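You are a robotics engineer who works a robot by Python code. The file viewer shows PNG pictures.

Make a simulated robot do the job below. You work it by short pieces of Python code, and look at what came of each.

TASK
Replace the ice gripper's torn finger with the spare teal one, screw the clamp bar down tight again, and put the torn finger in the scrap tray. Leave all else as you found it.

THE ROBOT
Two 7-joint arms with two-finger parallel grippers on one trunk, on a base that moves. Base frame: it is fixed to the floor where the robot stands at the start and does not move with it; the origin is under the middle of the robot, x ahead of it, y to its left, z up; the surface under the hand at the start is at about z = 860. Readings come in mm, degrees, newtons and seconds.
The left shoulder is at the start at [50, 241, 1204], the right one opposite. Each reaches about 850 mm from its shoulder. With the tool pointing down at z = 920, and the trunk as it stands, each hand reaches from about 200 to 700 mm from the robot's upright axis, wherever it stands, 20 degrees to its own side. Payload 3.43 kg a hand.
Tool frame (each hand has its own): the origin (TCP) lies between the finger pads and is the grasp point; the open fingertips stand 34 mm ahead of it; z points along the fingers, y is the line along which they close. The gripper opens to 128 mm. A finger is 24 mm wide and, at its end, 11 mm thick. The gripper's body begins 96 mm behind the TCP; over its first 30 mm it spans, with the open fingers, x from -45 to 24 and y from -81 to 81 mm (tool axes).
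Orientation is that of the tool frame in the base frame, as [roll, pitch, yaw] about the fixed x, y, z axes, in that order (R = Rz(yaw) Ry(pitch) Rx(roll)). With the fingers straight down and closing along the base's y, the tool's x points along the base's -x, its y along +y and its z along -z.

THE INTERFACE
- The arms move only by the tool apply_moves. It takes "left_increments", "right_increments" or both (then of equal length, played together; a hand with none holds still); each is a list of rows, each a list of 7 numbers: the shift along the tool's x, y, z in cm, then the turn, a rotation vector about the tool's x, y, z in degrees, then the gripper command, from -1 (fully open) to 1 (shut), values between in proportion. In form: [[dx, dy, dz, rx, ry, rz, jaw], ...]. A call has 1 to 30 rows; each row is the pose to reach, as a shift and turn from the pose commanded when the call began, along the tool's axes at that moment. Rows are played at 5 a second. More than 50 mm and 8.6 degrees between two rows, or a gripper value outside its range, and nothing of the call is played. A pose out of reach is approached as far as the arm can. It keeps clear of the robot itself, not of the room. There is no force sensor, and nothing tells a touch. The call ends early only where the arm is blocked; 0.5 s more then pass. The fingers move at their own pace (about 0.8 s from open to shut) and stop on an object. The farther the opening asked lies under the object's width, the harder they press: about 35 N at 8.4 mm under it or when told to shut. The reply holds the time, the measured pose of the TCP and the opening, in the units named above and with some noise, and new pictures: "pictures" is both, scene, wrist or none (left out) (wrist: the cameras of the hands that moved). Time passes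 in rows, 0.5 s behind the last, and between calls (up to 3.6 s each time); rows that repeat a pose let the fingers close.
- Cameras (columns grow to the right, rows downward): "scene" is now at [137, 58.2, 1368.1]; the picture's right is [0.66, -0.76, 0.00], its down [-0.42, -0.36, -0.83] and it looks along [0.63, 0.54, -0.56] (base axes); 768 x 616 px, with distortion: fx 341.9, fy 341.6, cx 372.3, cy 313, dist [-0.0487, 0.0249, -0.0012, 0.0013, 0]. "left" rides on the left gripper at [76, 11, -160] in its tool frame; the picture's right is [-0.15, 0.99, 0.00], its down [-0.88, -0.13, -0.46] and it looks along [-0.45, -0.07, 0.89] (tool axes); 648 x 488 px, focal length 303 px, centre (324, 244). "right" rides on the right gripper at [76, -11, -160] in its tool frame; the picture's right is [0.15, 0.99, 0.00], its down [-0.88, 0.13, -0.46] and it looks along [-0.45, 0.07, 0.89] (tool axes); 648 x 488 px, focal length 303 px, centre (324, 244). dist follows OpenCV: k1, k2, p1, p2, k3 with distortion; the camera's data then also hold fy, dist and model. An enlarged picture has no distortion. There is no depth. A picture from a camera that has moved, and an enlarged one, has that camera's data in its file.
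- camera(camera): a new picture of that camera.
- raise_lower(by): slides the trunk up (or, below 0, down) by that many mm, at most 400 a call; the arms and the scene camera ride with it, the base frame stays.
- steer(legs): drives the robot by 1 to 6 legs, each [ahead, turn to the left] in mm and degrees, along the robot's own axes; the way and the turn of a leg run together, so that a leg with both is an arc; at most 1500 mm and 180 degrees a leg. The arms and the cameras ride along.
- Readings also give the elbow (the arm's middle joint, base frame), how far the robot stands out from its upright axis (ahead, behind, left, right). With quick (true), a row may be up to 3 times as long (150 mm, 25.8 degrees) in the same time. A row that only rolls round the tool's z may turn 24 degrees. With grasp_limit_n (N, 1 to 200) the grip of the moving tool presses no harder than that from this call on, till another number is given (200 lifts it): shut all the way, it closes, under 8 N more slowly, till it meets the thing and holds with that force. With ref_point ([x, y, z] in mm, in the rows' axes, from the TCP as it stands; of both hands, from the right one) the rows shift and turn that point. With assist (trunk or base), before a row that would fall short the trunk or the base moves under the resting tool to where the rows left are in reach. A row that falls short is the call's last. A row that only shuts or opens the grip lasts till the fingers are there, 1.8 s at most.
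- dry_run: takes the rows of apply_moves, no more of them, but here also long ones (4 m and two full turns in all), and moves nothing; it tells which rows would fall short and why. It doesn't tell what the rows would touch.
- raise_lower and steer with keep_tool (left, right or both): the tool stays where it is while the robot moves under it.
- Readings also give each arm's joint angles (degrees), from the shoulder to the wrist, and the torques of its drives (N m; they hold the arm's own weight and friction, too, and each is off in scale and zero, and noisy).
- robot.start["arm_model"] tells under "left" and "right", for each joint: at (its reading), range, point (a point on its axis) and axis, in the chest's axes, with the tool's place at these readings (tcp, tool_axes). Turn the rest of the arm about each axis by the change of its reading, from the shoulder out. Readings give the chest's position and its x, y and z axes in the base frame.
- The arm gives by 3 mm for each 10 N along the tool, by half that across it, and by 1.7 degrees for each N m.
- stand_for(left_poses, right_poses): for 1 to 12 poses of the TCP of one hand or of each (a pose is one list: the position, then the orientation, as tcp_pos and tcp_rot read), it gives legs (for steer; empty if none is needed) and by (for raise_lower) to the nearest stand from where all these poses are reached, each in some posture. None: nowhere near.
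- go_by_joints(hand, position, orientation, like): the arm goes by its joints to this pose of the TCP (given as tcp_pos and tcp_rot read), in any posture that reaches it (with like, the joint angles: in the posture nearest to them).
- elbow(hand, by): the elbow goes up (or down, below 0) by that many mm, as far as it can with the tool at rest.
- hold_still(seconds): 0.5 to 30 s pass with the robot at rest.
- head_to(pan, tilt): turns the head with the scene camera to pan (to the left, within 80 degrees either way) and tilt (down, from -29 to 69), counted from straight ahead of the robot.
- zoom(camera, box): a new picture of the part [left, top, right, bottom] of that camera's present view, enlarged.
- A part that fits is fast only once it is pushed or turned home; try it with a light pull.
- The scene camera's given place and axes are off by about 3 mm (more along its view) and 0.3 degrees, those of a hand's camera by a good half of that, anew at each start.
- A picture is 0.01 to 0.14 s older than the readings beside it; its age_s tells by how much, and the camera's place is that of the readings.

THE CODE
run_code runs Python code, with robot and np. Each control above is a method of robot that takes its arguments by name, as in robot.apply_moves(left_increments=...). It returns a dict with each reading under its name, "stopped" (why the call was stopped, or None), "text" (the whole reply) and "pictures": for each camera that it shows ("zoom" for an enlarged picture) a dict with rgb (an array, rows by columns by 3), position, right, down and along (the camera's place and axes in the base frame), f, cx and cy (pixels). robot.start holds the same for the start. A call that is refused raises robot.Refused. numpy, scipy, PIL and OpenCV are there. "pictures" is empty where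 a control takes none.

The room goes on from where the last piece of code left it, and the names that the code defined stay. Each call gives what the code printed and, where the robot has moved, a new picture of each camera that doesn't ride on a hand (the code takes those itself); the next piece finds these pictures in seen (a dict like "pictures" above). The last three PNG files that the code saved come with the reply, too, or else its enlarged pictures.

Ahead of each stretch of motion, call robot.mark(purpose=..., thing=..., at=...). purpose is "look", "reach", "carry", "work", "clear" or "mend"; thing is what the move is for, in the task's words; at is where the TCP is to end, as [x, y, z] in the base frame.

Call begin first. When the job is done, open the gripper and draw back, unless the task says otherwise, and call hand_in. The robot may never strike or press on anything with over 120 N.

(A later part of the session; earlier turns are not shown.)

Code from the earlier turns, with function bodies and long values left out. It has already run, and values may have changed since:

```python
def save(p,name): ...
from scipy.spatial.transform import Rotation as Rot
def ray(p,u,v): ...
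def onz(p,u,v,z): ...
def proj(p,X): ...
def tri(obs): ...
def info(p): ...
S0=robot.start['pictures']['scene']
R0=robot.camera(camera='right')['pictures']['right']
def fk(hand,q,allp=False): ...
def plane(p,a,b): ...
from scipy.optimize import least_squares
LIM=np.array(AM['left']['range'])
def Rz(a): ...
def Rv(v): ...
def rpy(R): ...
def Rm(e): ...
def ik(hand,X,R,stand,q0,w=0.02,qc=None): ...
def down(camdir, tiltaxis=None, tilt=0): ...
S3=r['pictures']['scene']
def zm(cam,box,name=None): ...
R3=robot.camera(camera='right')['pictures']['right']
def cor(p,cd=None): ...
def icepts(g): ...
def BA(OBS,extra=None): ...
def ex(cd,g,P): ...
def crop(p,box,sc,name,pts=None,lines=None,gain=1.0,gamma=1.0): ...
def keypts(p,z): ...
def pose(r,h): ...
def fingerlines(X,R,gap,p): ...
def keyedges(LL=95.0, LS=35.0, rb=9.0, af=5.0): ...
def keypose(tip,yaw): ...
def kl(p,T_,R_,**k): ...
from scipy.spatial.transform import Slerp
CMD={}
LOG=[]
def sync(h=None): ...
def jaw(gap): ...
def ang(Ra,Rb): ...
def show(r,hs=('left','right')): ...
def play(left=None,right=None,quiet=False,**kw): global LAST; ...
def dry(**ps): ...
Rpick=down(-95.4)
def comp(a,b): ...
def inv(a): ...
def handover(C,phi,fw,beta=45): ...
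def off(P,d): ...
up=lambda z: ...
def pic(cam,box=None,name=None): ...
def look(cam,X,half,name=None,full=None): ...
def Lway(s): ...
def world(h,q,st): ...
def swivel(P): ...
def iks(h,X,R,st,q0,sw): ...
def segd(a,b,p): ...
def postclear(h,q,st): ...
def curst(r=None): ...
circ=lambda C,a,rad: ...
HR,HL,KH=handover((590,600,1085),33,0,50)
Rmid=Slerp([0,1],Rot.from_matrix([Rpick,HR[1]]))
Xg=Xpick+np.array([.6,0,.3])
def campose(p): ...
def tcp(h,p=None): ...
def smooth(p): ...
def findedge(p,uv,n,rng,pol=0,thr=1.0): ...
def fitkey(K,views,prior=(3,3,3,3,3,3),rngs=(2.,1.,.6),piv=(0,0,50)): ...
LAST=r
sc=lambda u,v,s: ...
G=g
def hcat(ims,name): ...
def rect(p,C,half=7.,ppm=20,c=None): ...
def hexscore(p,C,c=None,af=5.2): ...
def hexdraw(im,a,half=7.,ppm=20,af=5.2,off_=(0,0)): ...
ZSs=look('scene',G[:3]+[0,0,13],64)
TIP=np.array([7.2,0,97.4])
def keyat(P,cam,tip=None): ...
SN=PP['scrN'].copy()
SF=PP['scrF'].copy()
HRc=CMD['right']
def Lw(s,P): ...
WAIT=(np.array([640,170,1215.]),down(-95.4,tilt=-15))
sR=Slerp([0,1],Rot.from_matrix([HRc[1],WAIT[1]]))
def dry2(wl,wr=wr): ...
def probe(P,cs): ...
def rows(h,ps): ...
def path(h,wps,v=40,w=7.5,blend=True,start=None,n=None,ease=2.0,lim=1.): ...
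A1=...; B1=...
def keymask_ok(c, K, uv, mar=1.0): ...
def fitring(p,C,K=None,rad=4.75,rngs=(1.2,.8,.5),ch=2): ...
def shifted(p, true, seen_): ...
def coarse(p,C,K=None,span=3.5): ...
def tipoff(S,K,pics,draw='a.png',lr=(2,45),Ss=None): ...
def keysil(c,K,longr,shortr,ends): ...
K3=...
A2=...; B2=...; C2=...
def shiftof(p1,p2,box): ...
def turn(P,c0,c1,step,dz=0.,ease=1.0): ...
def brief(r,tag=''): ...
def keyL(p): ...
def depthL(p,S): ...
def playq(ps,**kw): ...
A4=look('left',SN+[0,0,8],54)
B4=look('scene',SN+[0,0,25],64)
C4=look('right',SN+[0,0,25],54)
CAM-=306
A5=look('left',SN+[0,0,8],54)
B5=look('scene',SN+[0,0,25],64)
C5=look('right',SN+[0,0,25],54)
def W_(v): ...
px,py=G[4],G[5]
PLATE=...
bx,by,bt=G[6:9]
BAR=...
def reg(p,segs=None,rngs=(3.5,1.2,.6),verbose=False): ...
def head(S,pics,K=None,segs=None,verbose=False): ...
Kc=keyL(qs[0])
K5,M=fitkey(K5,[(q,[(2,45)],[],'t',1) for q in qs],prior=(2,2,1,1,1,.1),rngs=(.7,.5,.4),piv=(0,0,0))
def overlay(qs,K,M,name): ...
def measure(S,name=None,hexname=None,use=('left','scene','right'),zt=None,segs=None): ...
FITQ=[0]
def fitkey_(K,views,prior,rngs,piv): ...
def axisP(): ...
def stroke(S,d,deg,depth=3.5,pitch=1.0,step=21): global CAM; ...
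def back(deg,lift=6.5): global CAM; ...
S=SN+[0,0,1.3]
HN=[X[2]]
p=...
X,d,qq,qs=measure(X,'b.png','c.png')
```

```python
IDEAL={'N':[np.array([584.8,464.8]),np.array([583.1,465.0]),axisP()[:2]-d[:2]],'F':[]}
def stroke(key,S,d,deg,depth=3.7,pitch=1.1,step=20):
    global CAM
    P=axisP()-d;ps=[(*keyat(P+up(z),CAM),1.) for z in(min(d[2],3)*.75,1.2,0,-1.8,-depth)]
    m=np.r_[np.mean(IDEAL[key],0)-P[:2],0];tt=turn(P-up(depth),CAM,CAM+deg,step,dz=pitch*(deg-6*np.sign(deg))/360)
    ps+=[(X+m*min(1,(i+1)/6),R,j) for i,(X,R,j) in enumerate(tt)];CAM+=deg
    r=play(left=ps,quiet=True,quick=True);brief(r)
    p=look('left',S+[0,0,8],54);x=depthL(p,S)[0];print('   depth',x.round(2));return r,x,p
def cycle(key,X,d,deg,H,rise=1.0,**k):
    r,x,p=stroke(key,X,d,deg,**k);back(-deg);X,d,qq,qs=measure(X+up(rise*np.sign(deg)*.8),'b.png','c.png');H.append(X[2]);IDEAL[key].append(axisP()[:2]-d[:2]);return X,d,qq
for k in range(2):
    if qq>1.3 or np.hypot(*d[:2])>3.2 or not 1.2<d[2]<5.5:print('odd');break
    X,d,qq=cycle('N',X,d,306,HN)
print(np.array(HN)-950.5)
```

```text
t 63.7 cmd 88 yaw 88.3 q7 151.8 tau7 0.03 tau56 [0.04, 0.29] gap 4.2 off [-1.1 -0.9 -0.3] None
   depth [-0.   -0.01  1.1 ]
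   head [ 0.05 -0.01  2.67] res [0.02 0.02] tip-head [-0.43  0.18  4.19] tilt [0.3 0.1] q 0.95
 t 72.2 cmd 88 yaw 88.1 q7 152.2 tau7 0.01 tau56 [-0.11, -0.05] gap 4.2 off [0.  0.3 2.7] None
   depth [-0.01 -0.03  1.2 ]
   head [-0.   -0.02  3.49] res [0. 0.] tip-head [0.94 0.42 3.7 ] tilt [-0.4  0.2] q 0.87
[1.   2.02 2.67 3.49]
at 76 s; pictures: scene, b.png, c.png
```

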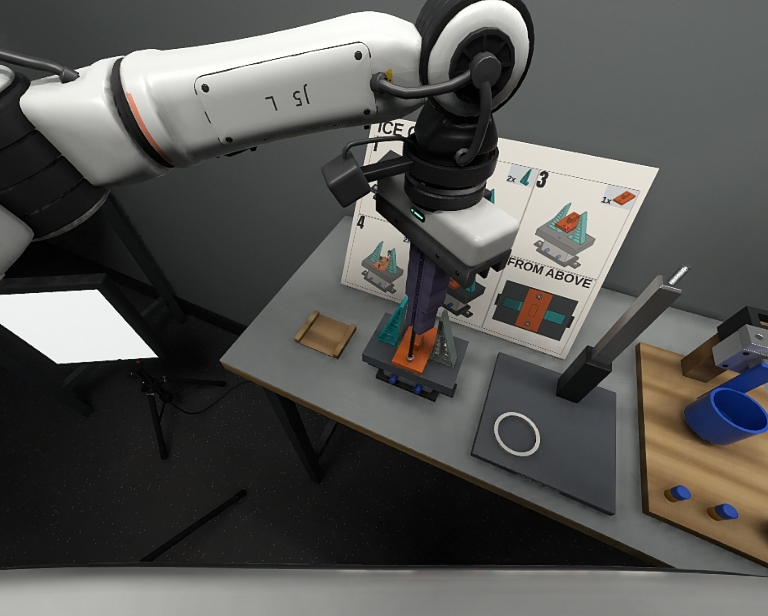

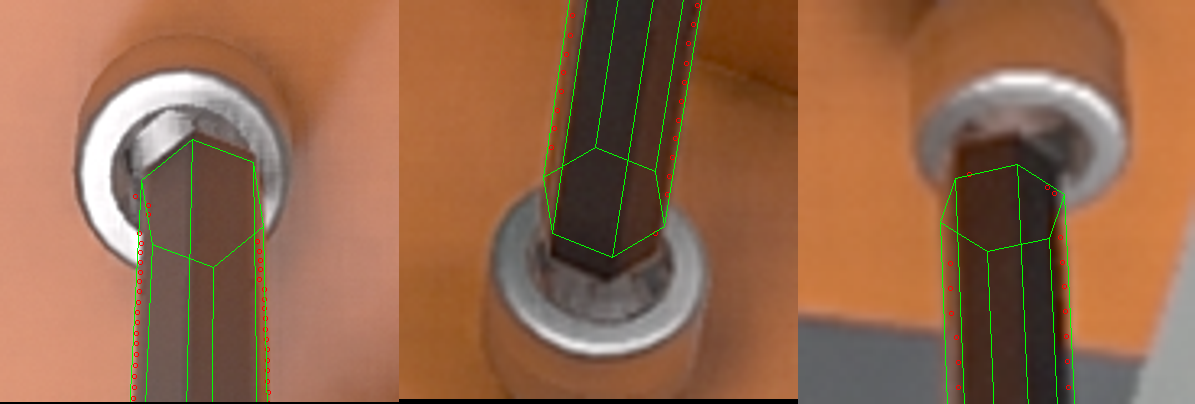

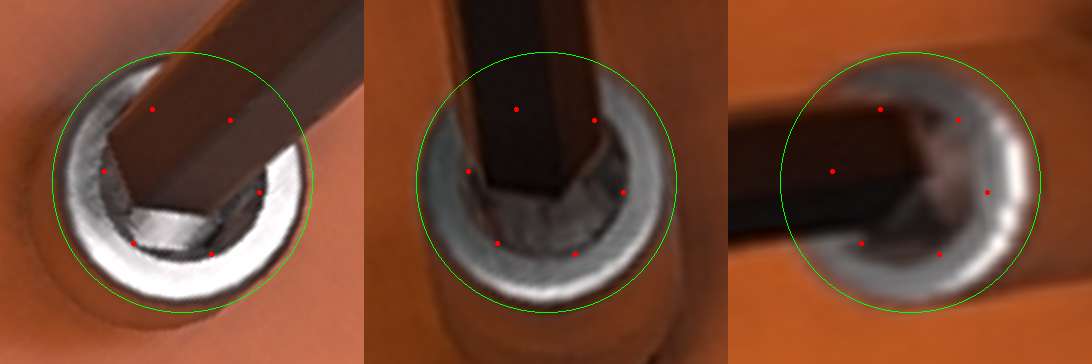

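```python
def measure(S,name=None,hexname=None,use=('left','scene','right'),segs=None,span=4.5):
    ps=[look(c,S+[0,0,z],h) for c,z,h in(('left',8,54),('scene',25,64),('right',25,54)) if c in use]
    Kg=keyL(ps[0]);zk=axisP()[2]-.25;Kg=(np.r_[axisP()[:2],zk],Kg[1])
    X,e,qs=head(S,ps[:2],Kg,segs=segs)
    for p in ps[2:]:
        Cs,rad,e_,rm=fitring(p,coarse(p,X,span=span),Kg,rad=4.56,rngs=(.6,.45));qs.append(shifted(p,X,Cs))
    c=cor(ps[0]);u,v=proj(c,keyL(ps[0])[0])[0];t0=onz(cor(qs[0]),u,v,zk)
    K,M=fitkey_((t0,Kg[1]),[(q,[(8,48)],[],'',1) for q in qs],prior=(2,2,.01,1,1,.1),rngs=(1.4,.8,.45),piv=(0,0,0))
    if name:overlay(qs,K,M,name)
    if hexname:hcat([hexdraw(rect(q,X,ppm=26),CAM,ppm=26) for q in qs],hexname)
    print('   head',(X-[S[0],S[1],950.5]).round(2),'res',e.round(2),'tip-head',(K[0]-X).round(2),'by left',(t0-X)[:2].round(2),'tilt',np.degrees(K[1][:2,2]).round(1),'outliers',round(FITQ[0],2))
    return X,K[0]-X,FITQ[0],qs
X,d,qq,qs=measure(X,'a.png')
for k in range(2):
    if qq>.6 or np.hypot(*d[:2])>3.2 or not 1.<d[2]<5.5:print('odd');break
    X,d,qq=cycle('N',X,d,306,HN,depth=4.0,pitch=1.0)
    if HN[-1]-HN[-2]<.45:break
print(np.array(HN)-950.5)
```

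```text
head [-0.    0.01  3.47] res [0.01 0.01] tip-head [1.03 0.33 1.35] by left [1.65 0.06] tilt [-0.4  0.3] outliers 0.27
 t 80.6 cmd 88 yaw 88.1 q7 153.2 tau7 0.04 tau56 [0.0, 0.21] gap 4.2 off [-0.2 -0.5  0.8] None
   depth [-0.01 -0.08  0.9 ]
   head [0.04 0.32 4.03] res [0. 0.] tip-head [-0.87  0.18  2.77] by left [-0.34 -0.04] tilt [-0.5  0.1] outliers 0.15
 t 89.2 cmd 88 yaw 87.9 q7 153.4 tau7 -0.05 tau56 [-0.08, 0.05] gap 4.2 off [-0.1  0.5  1. ] None
   depth [-0.01 -0.05  0.99]
   head [-0.33 -0.14  4.07] res [0.03 0.03] tip-head [-0.04  0.73  3.3 ] by left [0.67 0.39] tilt [0.  0.1] outliers 0.16
[1.   2.02 2.67 3.49 4.03 4.07]
at 93 s; pictures: scene, a.png, b.png, c.png
```

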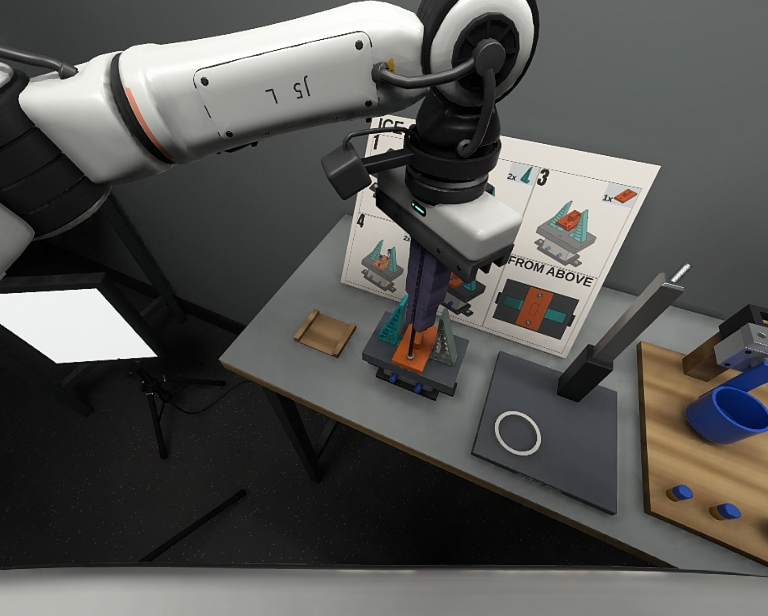

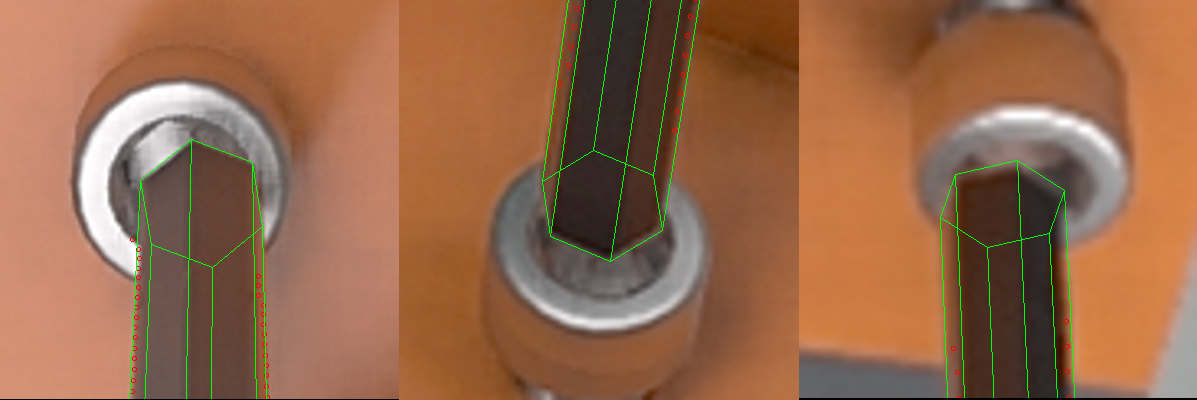

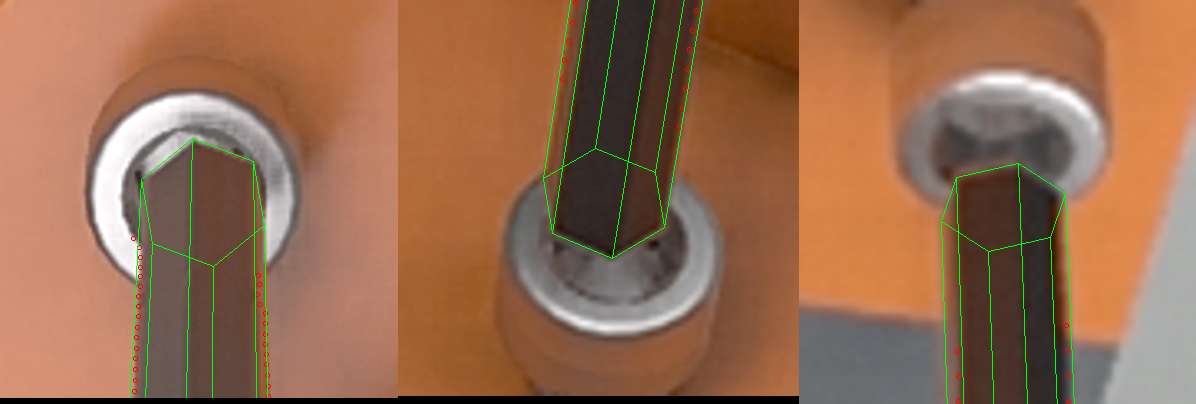

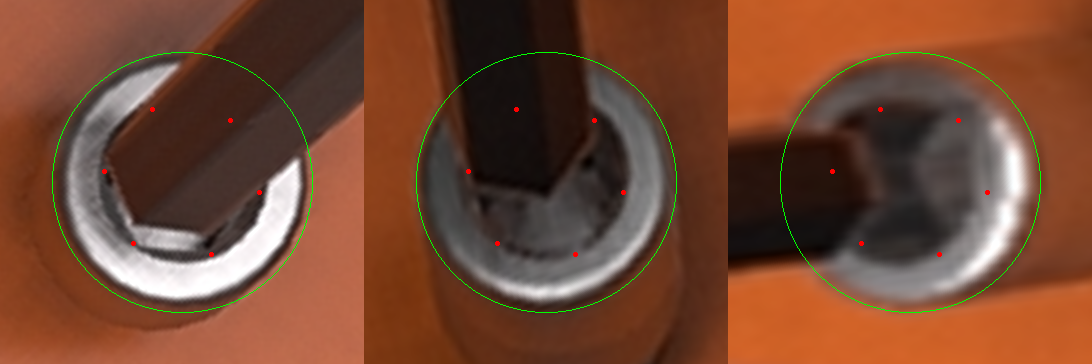

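```python
XN_free=X.copy();P=axisP();dN=np.mean(IDEAL['N'],0)-X[:2];print(dN)
Pf=np.r_[SF[:2]+dN,950.5+4.5];c1=-178.
wp=[keyat(P+up(9),CAM+4),keyat([P[0]+14,P[1]-1.3,973],CAM+13),keyat([Pf[0]-14,Pf[1]+1.3,973],c1-12),keyat([Pf[0]-1,Pf[1],966],c1-4),keyat(Pf,c1)]
ps=path('left',[(X_,R_,1.,12) for X_,R_ in wp],ease=1.5);print(len(ps),[round((X_+R_@TIP)[2]) for X_,R_,j in ps])
robot.mark(purpose='carry',thing='hex key to the far screw of the clamp bar',at=ps[-1][0].tolist())
r=play(left=ps,quiet=True);CAM=c1;brief(r)
X,d,qq,qs=measure(np.r_[SF[:2],950.5],'a.png','b.png');HF=[X[2]];IDEAL['F'].append(axisP()[:2]-d[:2])
```

```text
[-0.08 -0.77]
9 [962, 970, 973, 973, 973, 973, 968, 959, 955]
 t 95.0 cmd -178.0 yaw -178.2 q7 -122.0 tau7 -0.04 tau56 [0.04, -0.05] gap 4.2 off [-0.1  0.1  0.4] None
   head [-0.35  0.02  0.01] res [0.15 0.15] tip-head [0.19 0.26 4.24] by left [1.06 0.38] tilt [-0.5 -0.2] outliers 0.27
at 95 s; pictures: scene, a.png, b.png
```

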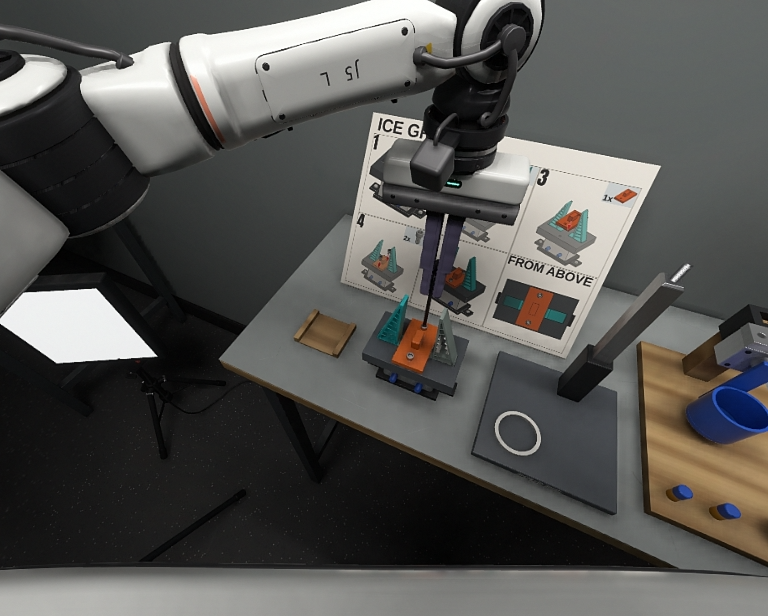

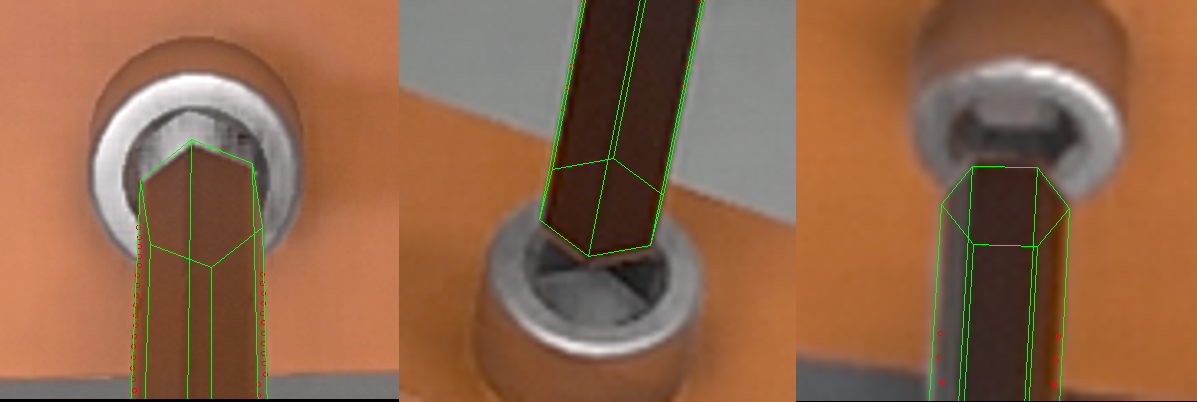

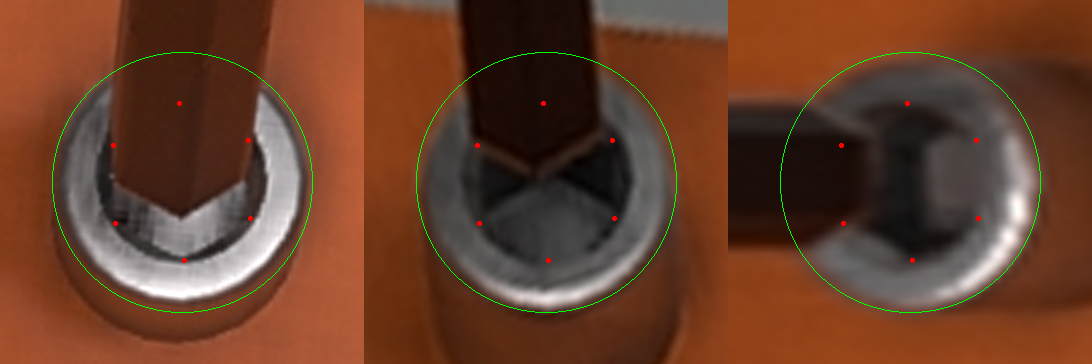

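```python
def stroke(key,S,d,deg,depth=4.1,pitch=1.0,step=20,slow=0):
    global CAM
    P=axisP()-d;ps=[(*keyat(P+up(z),CAM),1.) for z in(min(d[2],3)*.75,1.2,0,-1.8,-depth)];s=np.sign(deg);dz=pitch*(deg-6*s)/360
    tt=[(*keyat(P-up(depth),CAM+s*a),1.) for a in np.arange(5,slow+.1,5)]+turn(P-up(depth),CAM+s*slow,CAM+deg,step,dz=dz)
    m=np.r_[np.mean(IDEAL[key],0)-P[:2],0]
    ps+=[(X+m*min(1,(i+1)/6),R,j) for i,(X,R,j) in enumerate(tt)];CAM+=deg
    r=play(left=ps,quiet=True,quick=True);brief(r)
    p=look('left',S+[0,0,8],54);x=depthL(p,S)[0];print('   depth',x.round(2));return r,x,p
def cycle(key,X,d,deg,H,bk=None,**k):
    r,x,p=stroke(key,X,d,deg,**k);back(bk or -deg,lift=7.2);X,d,qq,qs=measure(X+up(np.sign(deg)*.7),'b.png','c.png');H.append(X[2]);IDEAL[key].append(axisP()[:2]-d[:2]);return X,d,qq
robot.mark(purpose='work',thing='far screw of the clamp bar (unscrew)',at=keyat(X,CAM)[0].tolist())
X,d,qq=cycle('F',X,d+[.2,0,0],288,HF,bk=-306,slow=25)
for k in range(2):
    if qq>.6 or np.hypot(*d[:2])>3.2 or not 1.<d[2]<5.5 or HF[-1]-HF[-2]<.45:print('odd');break
    X,d,qq=cycle('F',X,d,306,HF)
print(np.array(HF)-950.5,CAM)
```

```text
t 100.4 cmd 110.0 yaw 110.3 q7 166.0 tau7 0.05 tau56 [0.24, 0.12] gap 4.2 off [-0.5  0.3  0.7] None
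   depth [-0.04 -0.2   0.65]
   head [-0.03  0.04  0.57] res [0.13 0.13] tip-head [-0.74  0.79  3.32] by left [0.12 0.86] tilt [ 0.2 -0.1] outliers 0.23
 t 109.0 cmd 110.0 yaw 110.4 q7 166.5 tau7 0.06 tau56 [0.05, -0.01] gap 4.2 off [-0.3 -0.2  1.2] None
   depth [-0.05 -0.26  0.61]
   head [ 0.39 -0.02  1.04] res [0.09 0.09] tip-head [0.15 0.18 3.47] by left [0.58 0.27] tilt [-0.2  0.1] outliers 0.24
 t 117.5 cmd 110.0 yaw 110.0 q7 166.4 tau7 -0.05 tau56 [-0.17, -0.06] gap 4.2 off [-0.7  0.1  2.9] None
   depth [-0.06 -0.32  0.77]
   head [ 0.06 -0.    1.8 ] res [0.07 0.07] tip-head [ 0.24 -0.05  3.18] by left [0.54 0.14] tilt [-0.2  0. ] outliers 0.29
[0.01 0.57 1.04 1.8 ] -196.0
at 121 s; pictures: scene, b.png, c.png
```

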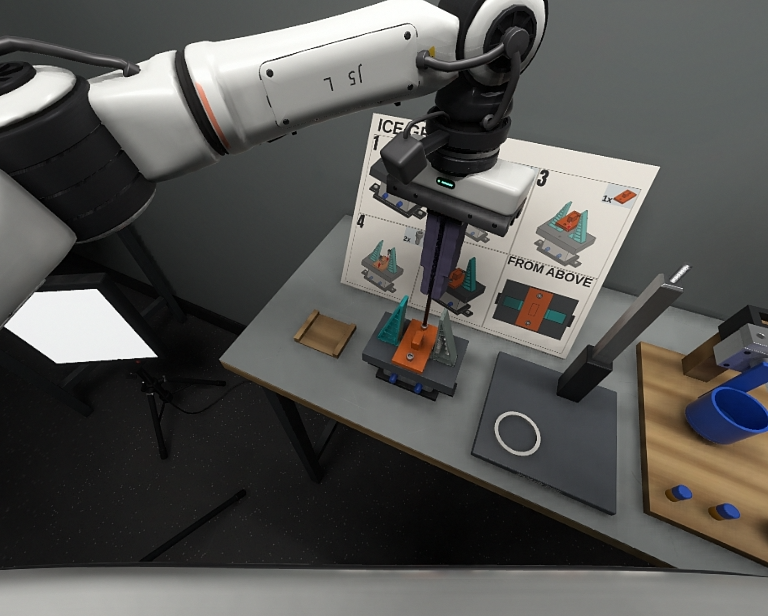

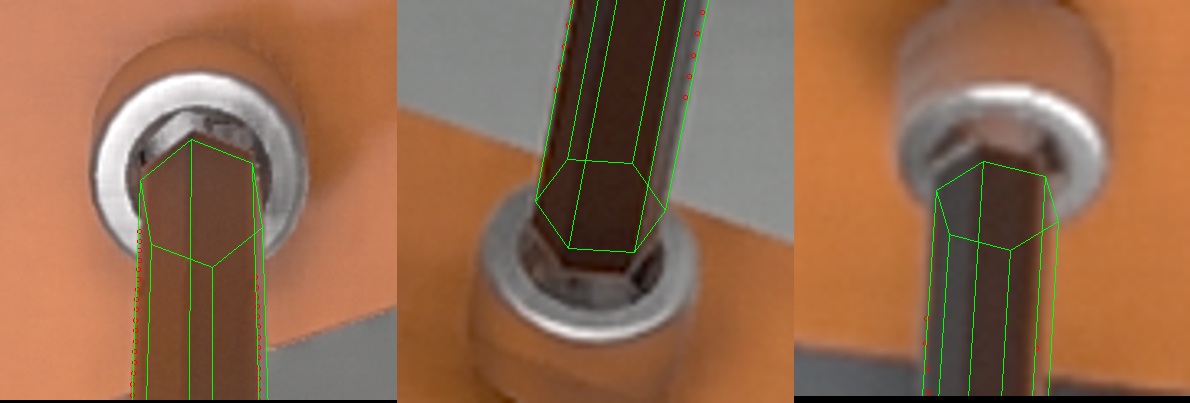

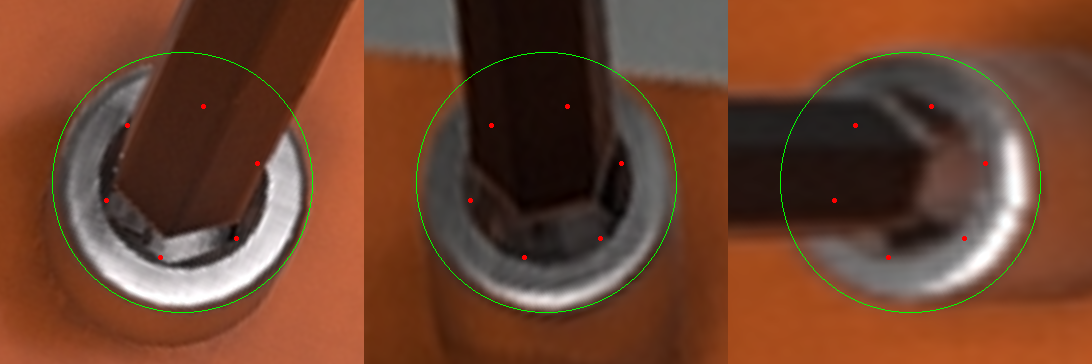

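```python
AXY={'N':SN[:2]+[.15,-.12],'F':SF[:2]+[-.2,0]}
def zonaxis(p,xy,S,K=None,segs=None):
    q=reg(p,segs);Cs,rad,e,rm=fitring(q,coarse(q,S,span=2.5),K,rad=4.56,rngs=(.6,.45));c=cor(q);o=c['position'];dd=Cs-o;t=((xy-o[:2])@dd[:2])/(dd[:2]@dd[:2]);Y=o+t*dd
    return Y[2],np.linalg.norm(Y[:2]-xy)
print('tight N',zonaxis(B2,AXY['N'],SN,(SN,K3[1])),'tight F',zonaxis(B2,AXY['F'],SF),zonaxis(B5,AXY['F'],SF),zonaxis(ZSs,AXY['F'],SF))
pS=look('scene',G[:3]+[0,0,20],64,'a.png');pR=look('right',G[:3]+[0,0,20],54,'b.png')
print('now F',zonaxis(pS,AXY['F'],X,(X,K3[1])),'now N',zonaxis(pS,AXY['N'],XN_free))
print('right: F',zonaxis(pR,AXY['F'],X,(X,K3[1])),'N',zonaxis(pR,AXY['N'],XN_free),'before',zonaxis(C5,AXY['F'],SF))
```

```text
Traceback (most recent call last):
  File "code56", line 5, in <module>
    print('tight N',zonaxis(B2,AXY['N'],SN,(SN,K3[1])),'tight F',zonaxis(B2,AXY['F'],SF),zonaxis(B5,AXY['F'],SF),zonaxis(ZSs,AXY['F'],SF))
                                                                 ~~~~~~~^^^^^^^^^^^^^^^^
  File "code56", line 3, in zonaxis
    q=reg(p,segs);Cs,rad,e,rm=fitring(q,coarse(q,S,span=2.5),K,rad=4.56,rngs=(.6,.45));c=cor(q);o=c['position'];dd=Cs-o;t=((xy-o[:2])@dd[:2])/(dd[:2]@dd[:2]);Y=o+t*dd
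                              ~~~~~~~^^^^^^^^^^^^^^^^^^^^^^^^^^^^^^^^^^^^^^^^^^^^^^^^^
  File "code41", line 14, in fitring
    Um,e,n=map(np.array,zip(*m))
    ^^^^^^
ValueError: not enough values to unpack (expected 3, got 0)
at 121 s; pictures: none, as the robot has not moved
```

```python
print('tight N',zonaxis(B2,AXY['N'],SN,(SN,K3[1])),zonaxis(ZSs,AXY['N'],SN),'tight F',zonaxis(ZSs,AXY['F'],SF))
pS=look('scene',G[:3]+[0,0,20],64,'a.png');pR=look('right',G[:3]+[0,0,20],54,'b.png')
print('now F',zonaxis(pS,AXY['F'],X,(X,K3[1])),'now N',zonaxis(pS,AXY['N'],XN_free))
print('right: F',zonaxis(pR,AXY['F'],X,(X,K3[1])),'N',zonaxis(pR,AXY['N'],XN_free),'before',zonaxis(C5,AXY['F'],SF))
```

```text
tight N (np.float64(950.5960689131898), np.float64(0.04698117074587879)) (np.float64(950.5080336201586), np.float64(0.06380184729479453)) tight F (np.float64(951.2647258794752), np.float64(0.25275467476741453))
now F (np.float64(953.7902906403804), np.float64(0.23748771160306145)) now N (np.float64(954.0111838512636), np.float64(0.26867509279445484))
right: F (np.float64(953.0115279314878), np.float64(0.9752097986396987)) N (np.float64(954.4381602678036), np.float64(0.22820090906641005)) before (np.float64(950.4554029519655), np.float64(0.6260825130321201))
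at 121 s; pictures: a.png, b.png
```

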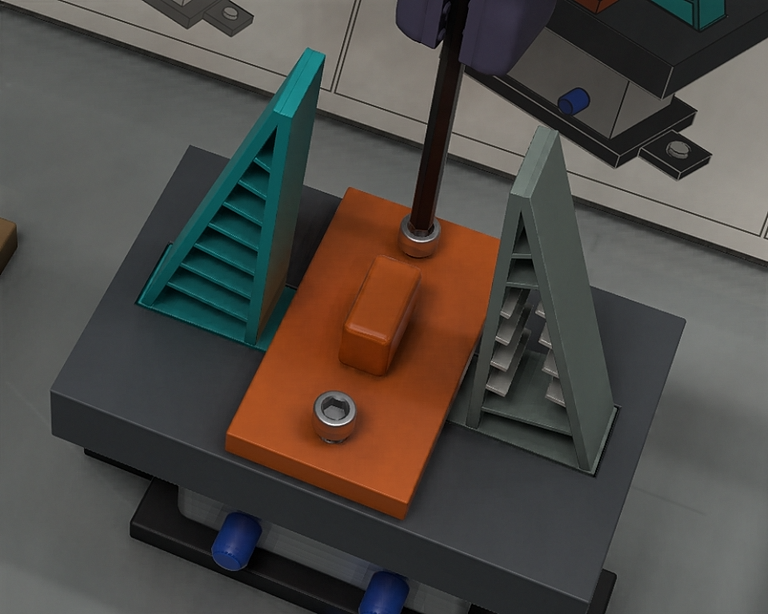

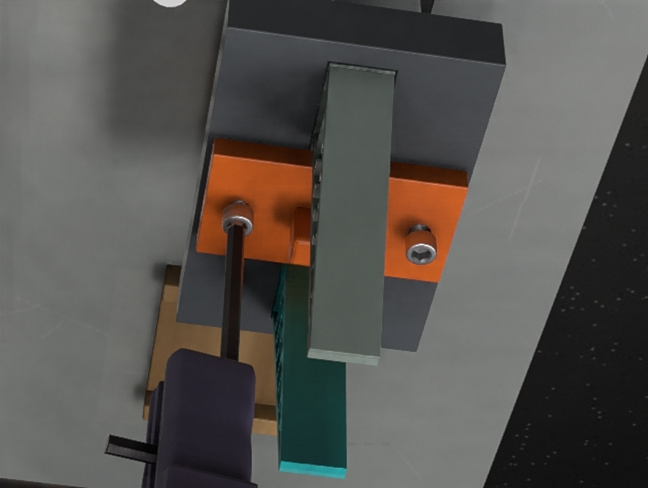

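```python
ZREF={'N':950.55,'F':951.26}
def height(key,S,K=None,p=None,segs=None):
    p=p or look('scene',S+[0,0,15],64);z,e=zonaxis(p,AXY[key],S,K,segs);return z-ZREF[key],e
def measure2(key,h,name='b.png',hexname='c.png',segs=None):
    S=np.r_[AXY[key],950.5+h];ps=[look(c,S+[0,0,z],hh) for c,z,hh in(('left',8,54),('scene',15,64),('right',15,54))]
    zk=axisP()[2]-.4;Kg=(np.r_[axisP()[:2],zk],keyL(ps[0])[1])
    h,e=height(key,S,Kg,ps[1],segs);X=np.r_[AXY[key],950.5+h];qs=[]
    for p in ps:
        Cs,rad,e_,rm=fitring(p,coarse(p,X,span=4.5),Kg,rad=4.56,rngs=(.6,.45));qs.append(shifted(p,X,Cs))
    c=cor(ps[0]);u,v=proj(c,keyL(ps[0])[0])[0];t0=onz(cor(qs[0]),u,v,zk)
    K,M=fitkey_((t0,Kg[1]),[(q,[(8,48)],[],'',1) for q in qs],prior=(2,2,.01,1,1,.1),rngs=(1.4,.8,.45),piv=(0,0,0))
    if name:overlay(qs,K,M,name)
    if hexname:hcat([hexdraw(rect(q,X,ppm=26),CAM,ppm=26) for q in qs],hexname)
    print('   head up',round(h,2),'aside',round(e,2),'tip-head',(K[0]-X).round(2),'by left',(t0-X)[:2].round(2),'tilt',np.degrees(K[1][:2,2]).round(1),'outliers',round(FITQ[0],2))
    return X,K[0]-X,FITQ[0],qs
X,d,qq,qs=measure2('F',2.5)
stroke('F',X,d,306);back(-306,lift=7.2);X,d,qq,qs=measure2('F',3.3);IDEAL['F'].append(axisP()[:2]-d[:2])
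if qq<.6 and np.hypot(*d[:2])<3.2 and X[2]>953.5:
    stroke('F',X,d,320,pitch=.75)
    P=axisP();r=play(left=[(*keyat(P+up(z),CAM-b),1.) for z,b in((1.5,2),(4.8,4),(7.5,6))],quiet=True);CAM-=6;brief(r)
    X,d,qq,qs=measure2('F',4.0)
    pR=look('right',G[:3]+[0,0,20],54,'a.png');print('right: F',zonaxis(pR,AXY['F'],X,(X,K3[1])),'N',zonaxis(pR,AXY['N'],XN_free))
```

```text
head up 1.33 aside 0.08 tip-head [0.39 0.   3.5 ] by left [0.75 0.22] tilt [-0.4  0. ] outliers 0.24
 t 126.2 cmd 110.0 yaw 110.1 q7 166.7 tau7 0.06 tau56 [0.32, -0.03] gap 4.2 off [0.1 0.9 2.4] None
   depth [-0.07 -0.35  0.51]
   head up 2.23 aside 0.06 tip-head [0.29 0.26 3.03] by left [0.78 0.42] tilt [-0.1  0.1] outliers 0.23
at 130 s; pictures: scene, b.png, c.png
```

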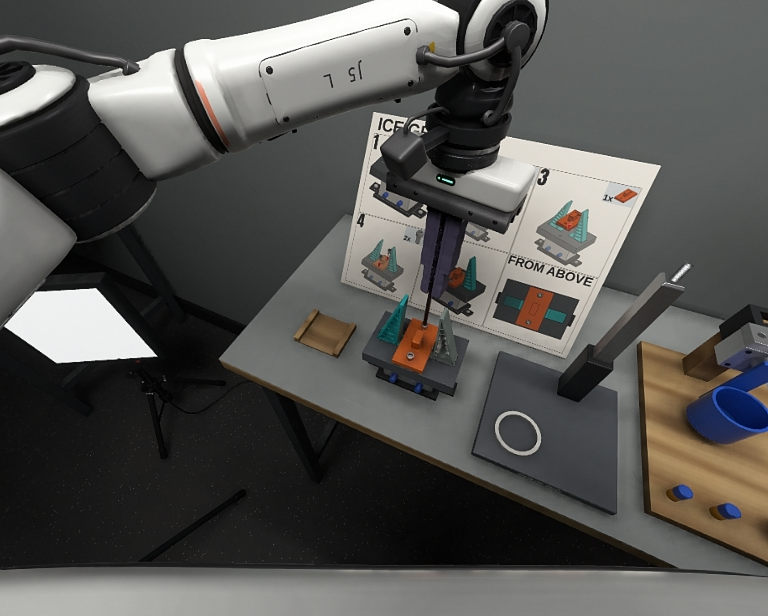

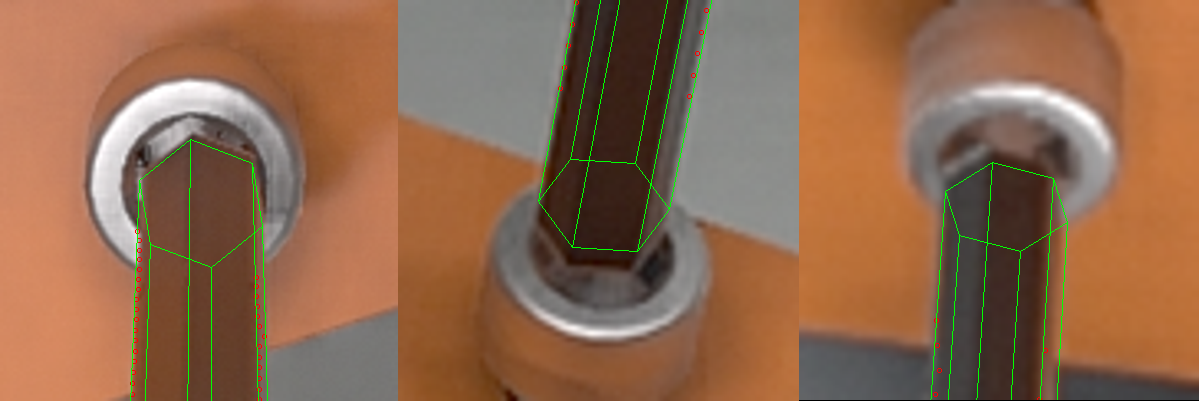

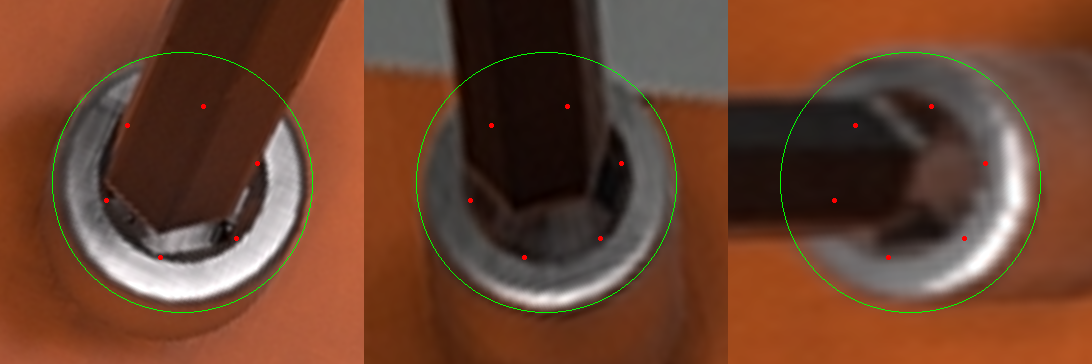

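```python
def height(key,S,K=None,p=None,segs=None):
    p=look('scene',G[:3]+[0,0,13],64);z,e=zonaxis(p,AXY[key],S,K,segs);return z-ZREF[key],e
X,d,qq,qs=measure2('F',3.3)
if qq<.6 and np.hypot(*d[:2])<3.2 and X[2]>953.3:
    stroke('F',X,d,320,pitch=.75)
    P=axisP();r=play(left=[(*keyat(P+up(z),CAM-b),1.) for z,b in((1.5,2),(4.8,4),(8,6))],quiet=True);CAM-=6;brief(r)
    X,d,qq,qs=measure2('F',4.0)
    pR=look('right',G[:3]+[0,0,20],54,'a.png');print('right: F',zonaxis(pR,AXY['F'],X,(X,K3[1])),'N',zonaxis(pR,AXY['N'],XN_free))
```

```text
head up 3.3 aside 0.29 tip-head [0.3  0.23 1.96] by left [1.03 0.3 ] tilt [-0.2  0.1] outliers 0.24
 t 135.0 cmd 124.0 yaw 124.3 q7 172.4 tau7 0.08 tau56 [0.12, -0.21] gap 4.2 off [ 0. -1.  1.] None
   depth [ 0.01  0.06 -1.09]
 t 135.9 cmd 118.0 yaw 117.9 q7 166.4 tau7 -0.04 tau56 [-0.02, 0.11] gap 4.2 off [-0.6 -0.2  0.8] None
   head up 3.24 aside 0.36 tip-head [-0.42 -0.01  4.62] by left [ 0.14 -1.1 ] tilt [ 0.1 -0.3] outliers 0.25
right: F (np.float64(954.2153385416132), np.float64(0.42925526114762)) N (np.float64(954.4661356140971), np.float64(0.23518792906626038))
at 136 s; pictures: scene, b.png, c.png, a.png
```

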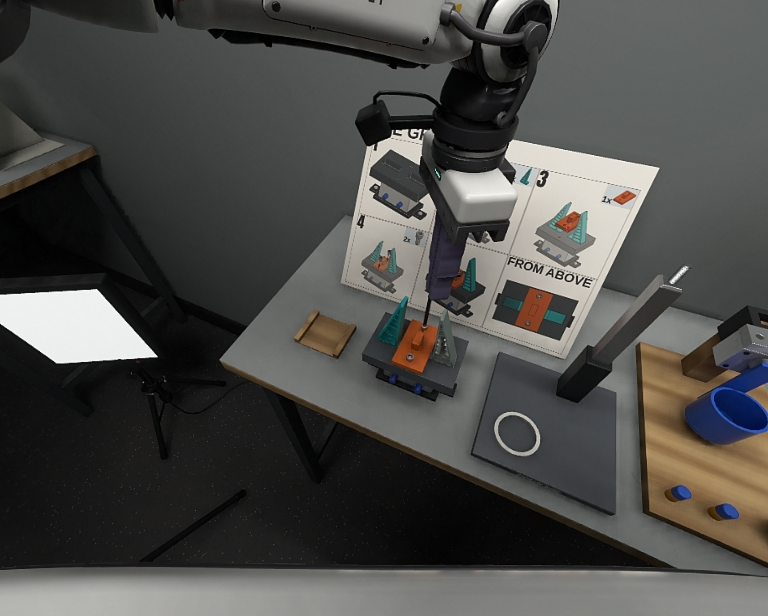

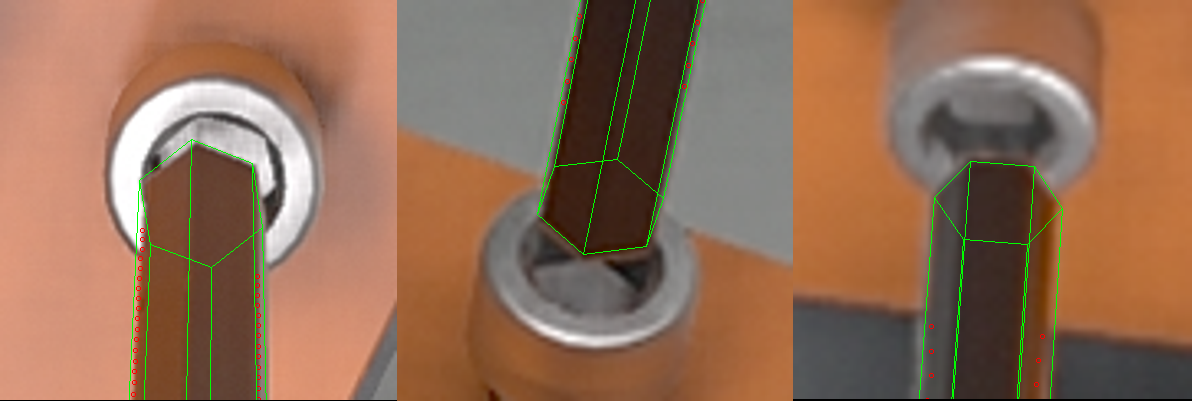

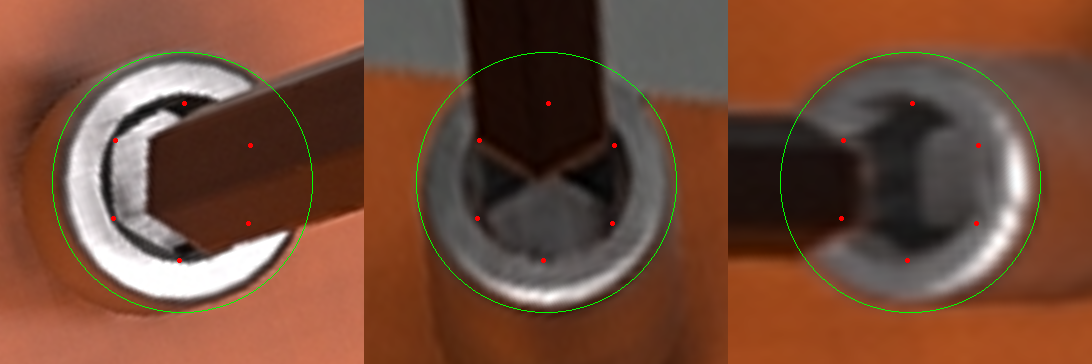

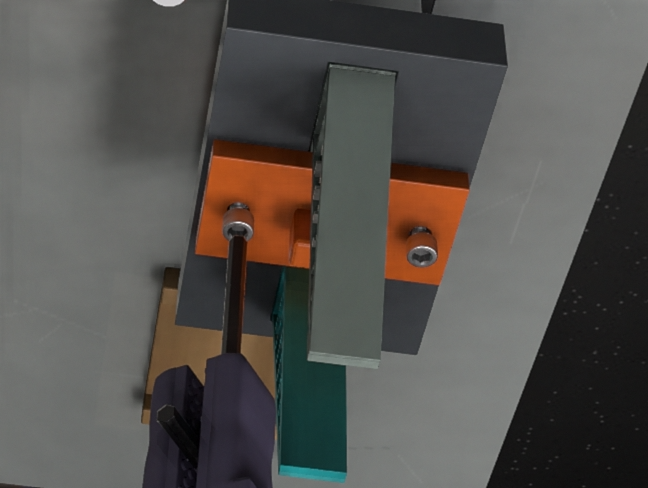

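```python
def ringray(p,S,K=None,segs=None):
    q=reg(p,segs);Cs,rad,e,rm=fitring(q,coarse(q,S,span=2.5),K,rad=4.56,rngs=(.6,.45));c=cor(q);return (c,*proj(c,Cs)[0])
pS2=look('scene',G[:3]+[0,0,13],64,'a.png')
for sg,nm in((BAR,'bar'),(PLATE+BAR,'plate+bar'),(PLATE,'plate')):
    t0=tri([ringray(ZSs,SF,None,sg),ringray(C5,SF,None,sg)]);t1=tri([ringray(pS2,X,(X,K3[1]),sg),ringray(pR,X,(X,K3[1]),sg)])
    n0=tri([ringray(ZSs,SN,None,sg),ringray(C2,SN,(SN,K3[1]),sg)]);n1=tri([ringray(pS2,XN_free,None,sg),ringray(pR,XN_free,None,sg)])
    print(nm,'F',t1[0]-t0[0],t0[1],t1[1],'N',n1[0]-n0[0],n0[1],n1[1],'F-N now',t1[0]-n1[0])
def side(pa,pb,S,name):
    ims=[]
    for q in(pa,pb):
        c=cor(q);u,v=proj(c,S)[0];h=12*c['f']/np.linalg.norm(S-c['position']);ims.append(crop(q,(int(u-h),int(v-h),int(u+h),int(v+h)),200/h,None,gamma=.7))
    return ims
hcat([side(pS2,pS2,X-up(3),0)[0],side(pS2,pS2,XN_free-up(3),0)[0]],'b.png');hcat([side(pR,pR,X-up(3),0)[0],side(pR,pR,XN_free-up(3),0)[0]],'c.png')
```

```text
bar F [-0.25 -0.1   3.77] [0.04 0.04] [0.13 0.13] N [0.86 0.53 2.82] [0.5 0.5] [0.04 0.04] F-N now [57.98 -5.88  0.09]
plate+bar F [-0.26 -0.09  4.08] [0.09 0.09] [0.17 0.17] N [-0.3   0.19  4.28] [0.18 0.18] [0. 0.] F-N now [58.01 -5.9   0.02]
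plate F [1.07 0.34 3.33] [0.63 0.63] [0.28 0.28] N [-0.5   0.2   4.77] [0.17 0.17] [0.07 0.07] F-N now [58.06 -5.87 -0.07]
at 136 s; pictures: a.png, b.png, c.png
```

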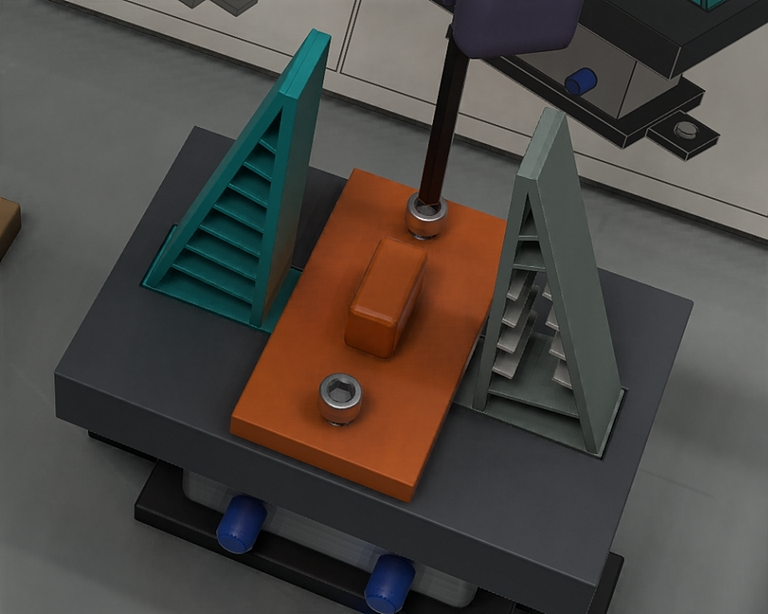

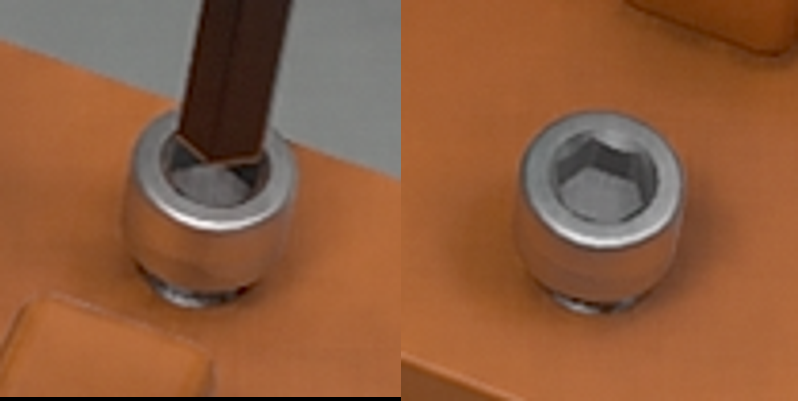

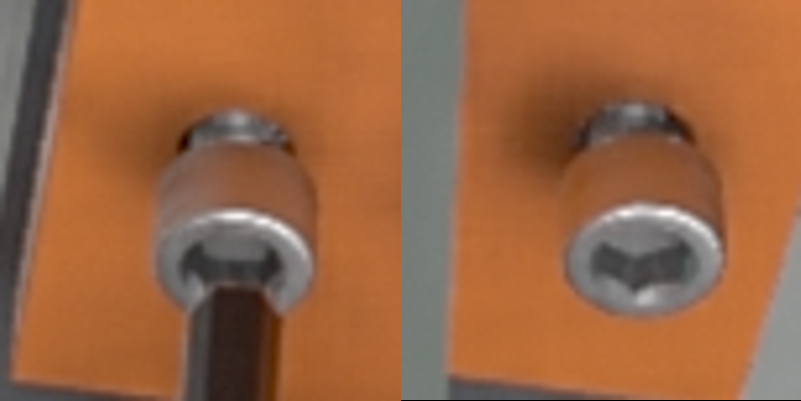

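```python
def simulate(h,q,ps,st=None,sub=3,W=None):
    st=st or curst();q=np.array(q,float);out=[];W=np.ones(7) if W is None else W
    Xp,Rp=world(h,q,st)[:2]
    for X,R,*_ in ps:
        sl=Slerp([0,1],Rot.from_matrix([Rp,R]))
        for s_ in np.linspace(0,1,sub+1)[1:]:
            Xt=Xp+(X-Xp)*s_;Rt=sl(s_).as_matrix()
            for it in range(4):
                x,r,P,A=world(h,q,st);J=np.r_[np.cross(A,x-P).T/300,A.T];e=np.r_[(Xt-x)/300,Rot.from_matrix(Rt@r.T).as_rotvec()]
                w=W.copy()
                for k in range(3):
                    Jw=J*w;dq=w*(Jw.T@np.linalg.solve(Jw@Jw.T+1e-5*np.eye(6),e));qn=q+np.degrees(dq);bad=(qn<LIM[:,0])|(qn>LIM[:,1])
                    if not bad.any():break
                    w[bad]=0
                q=np.clip(qn,LIM[:,0],LIM[:,1])
        out.append(q.copy());Xp,Rp=X,R
    return out
CMD_keep=dict(CMD)
t1=path('right',[(Xg+up(45),Rpick,1,20),(Xg+up(140)+[-5,-5,0],Rmid(.12).as_matrix(),1),(HR[0]+[12,12,-3],Rmid(.55).as_matrix(),1),(*HR,1)],w=8.2,start=(Xg,Rpick))
print(simulate('right',[83.7,-10.9,-95.2,54.9,87.1,-83.3,0.7],t1)[-1],'seen [86.5 25.7 -79.2 90.3 121 -61.4 133.8]')
t2=path('right',[(np.array([625,440,1190.]),sR(.35).as_matrix()),(*WAIT,None)],w=8.2,start=off(HRc,[0,0,-45]))
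print(simulate('right',[87.8,29.5,-75.9,89.9,123.6,-66.8,132.4],t2)[-1],'seen [112.3 75.2 -68.3 106.6 118.6 -115.1 -21.6]')
print(simulate('left',[98.0,3.2,-83.6,88.4,-82.2,97.0,-150.6],turn([584,464,948],-218,88,20))[-1],'seen [118.2 2 -106.4 90.9 -61.2 75.6 150.7]')
Rb=down(G[3]-90);Xb=np.r_[G[:2],G[2]+2+34]
pb=path('right',[(np.array([618,440,1110.]),Rb,jaw(92)),(Xb+up(60),Rb,None,30),(Xb,Rb,None,20)])
qs_=simulate('right',LAST['right_joint angles'],pb);st=curst()
for (X_,R_,j),q in zip(pb,qs_):print(X_.round(),q.round(),round(swivel(world('right',q,st)[2])),round(postclear('right',q,st)))
print('rig base top',tri([(cor(S0),387,385),(cor(S3),471,453),(cor(R0),529,227)]),tri([(cor(S0),461,439),(cor(S3),614,511),(cor(R0),426,202)]),tri([(cor(S0),441,346),(cor(S3),499,353),(cor(R3),177,131)]))
ZPB=look('scene',[570,290,872],110,'a.png');ZPR=look('right',[570,290,872],130,'b.png')
```

```text
[ 84.26  25.07 -76.19  90.13 118.27 -63.41 134.99] seen [86.5 25.7 -79.2 90.3 121 -61.4 133.8]
[ 113.72   75.11  -69.7   106.28  118.95 -115.    -21.81] seen [112.3 75.2 -68.3 106.6 118.6 -115.1 -21.6]
[ 115.85    2.09 -104.1    90.39  -63.65   78.07  151.31] seen [118.2 2 -106.4 90.9 -61.2 75.6 150.7]
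[ 639.  183. 1214.] [ 112.   73.  -69.  107.  119. -114.  -19.] 66 141
[ 636.  222. 1210.] [ 112.   68.  -70.  109.  118. -112.  -13.] 70 127
[ 633.  269. 1201.] [ 112.   60.  -71.  109.  117. -109.   -7.] 75 118
[ 630.  312. 1190.] [ 111.   52.  -74.  109.  115. -107.   -1.] 80 120
[ 627.  349. 1176.] [ 111.   46.  -76.  107.  114. -105.    3.] 84 128
[ 624.  382. 1161.] [ 110.   39.  -78.  105.  112. -103.    5.] 87 139
[ 622.  408. 1144.] [ 108.   34.  -80.  103.  110. -102.    8.] 89 128
[ 620.  428. 1126.] [ 107.   30.  -82.  101.  108. -101.    9.] 91 111
[ 618.  442. 1107.] [ 106.   27.  -84.  100.  106. -100.   10.] 92 98
[ 616.  452. 1081.] [104.  25. -86. 101. 104. -98.  11.] 93 84
[ 614.  460. 1052.] [101.  24. -88. 101. 101. -95.  12.] 93 69
[ 613.  462. 1027.] [ 99.  24. -89. 102.  99. -92.  12.] 93 58
[ 613.  462. 1007.] [ 97.  25. -91. 103.  96. -91.  13.] 93 49
[613. 462. 988.] [ 95.  25. -92. 103.  94. -89.  13.] 94 41
[613. 462. 976.] [ 94.  25. -93. 103.  93. -88.  13.] 94 36
[613. 462. 973.] [ 94.  25. -93. 103.  93. -88.  13.] 94 35
rig base top (array([516.94, 351.99, 868.77]), array([1.12, 0.74, 0.52])) (array([500.93, 174.46, 871.1 ]), array([2.19, 1.13, 2.27])) (array([690.28, 335.07, 871.25]), array([1.31, 1.58, 2.59]))
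at 136 s; pictures: a.png, b.png
```

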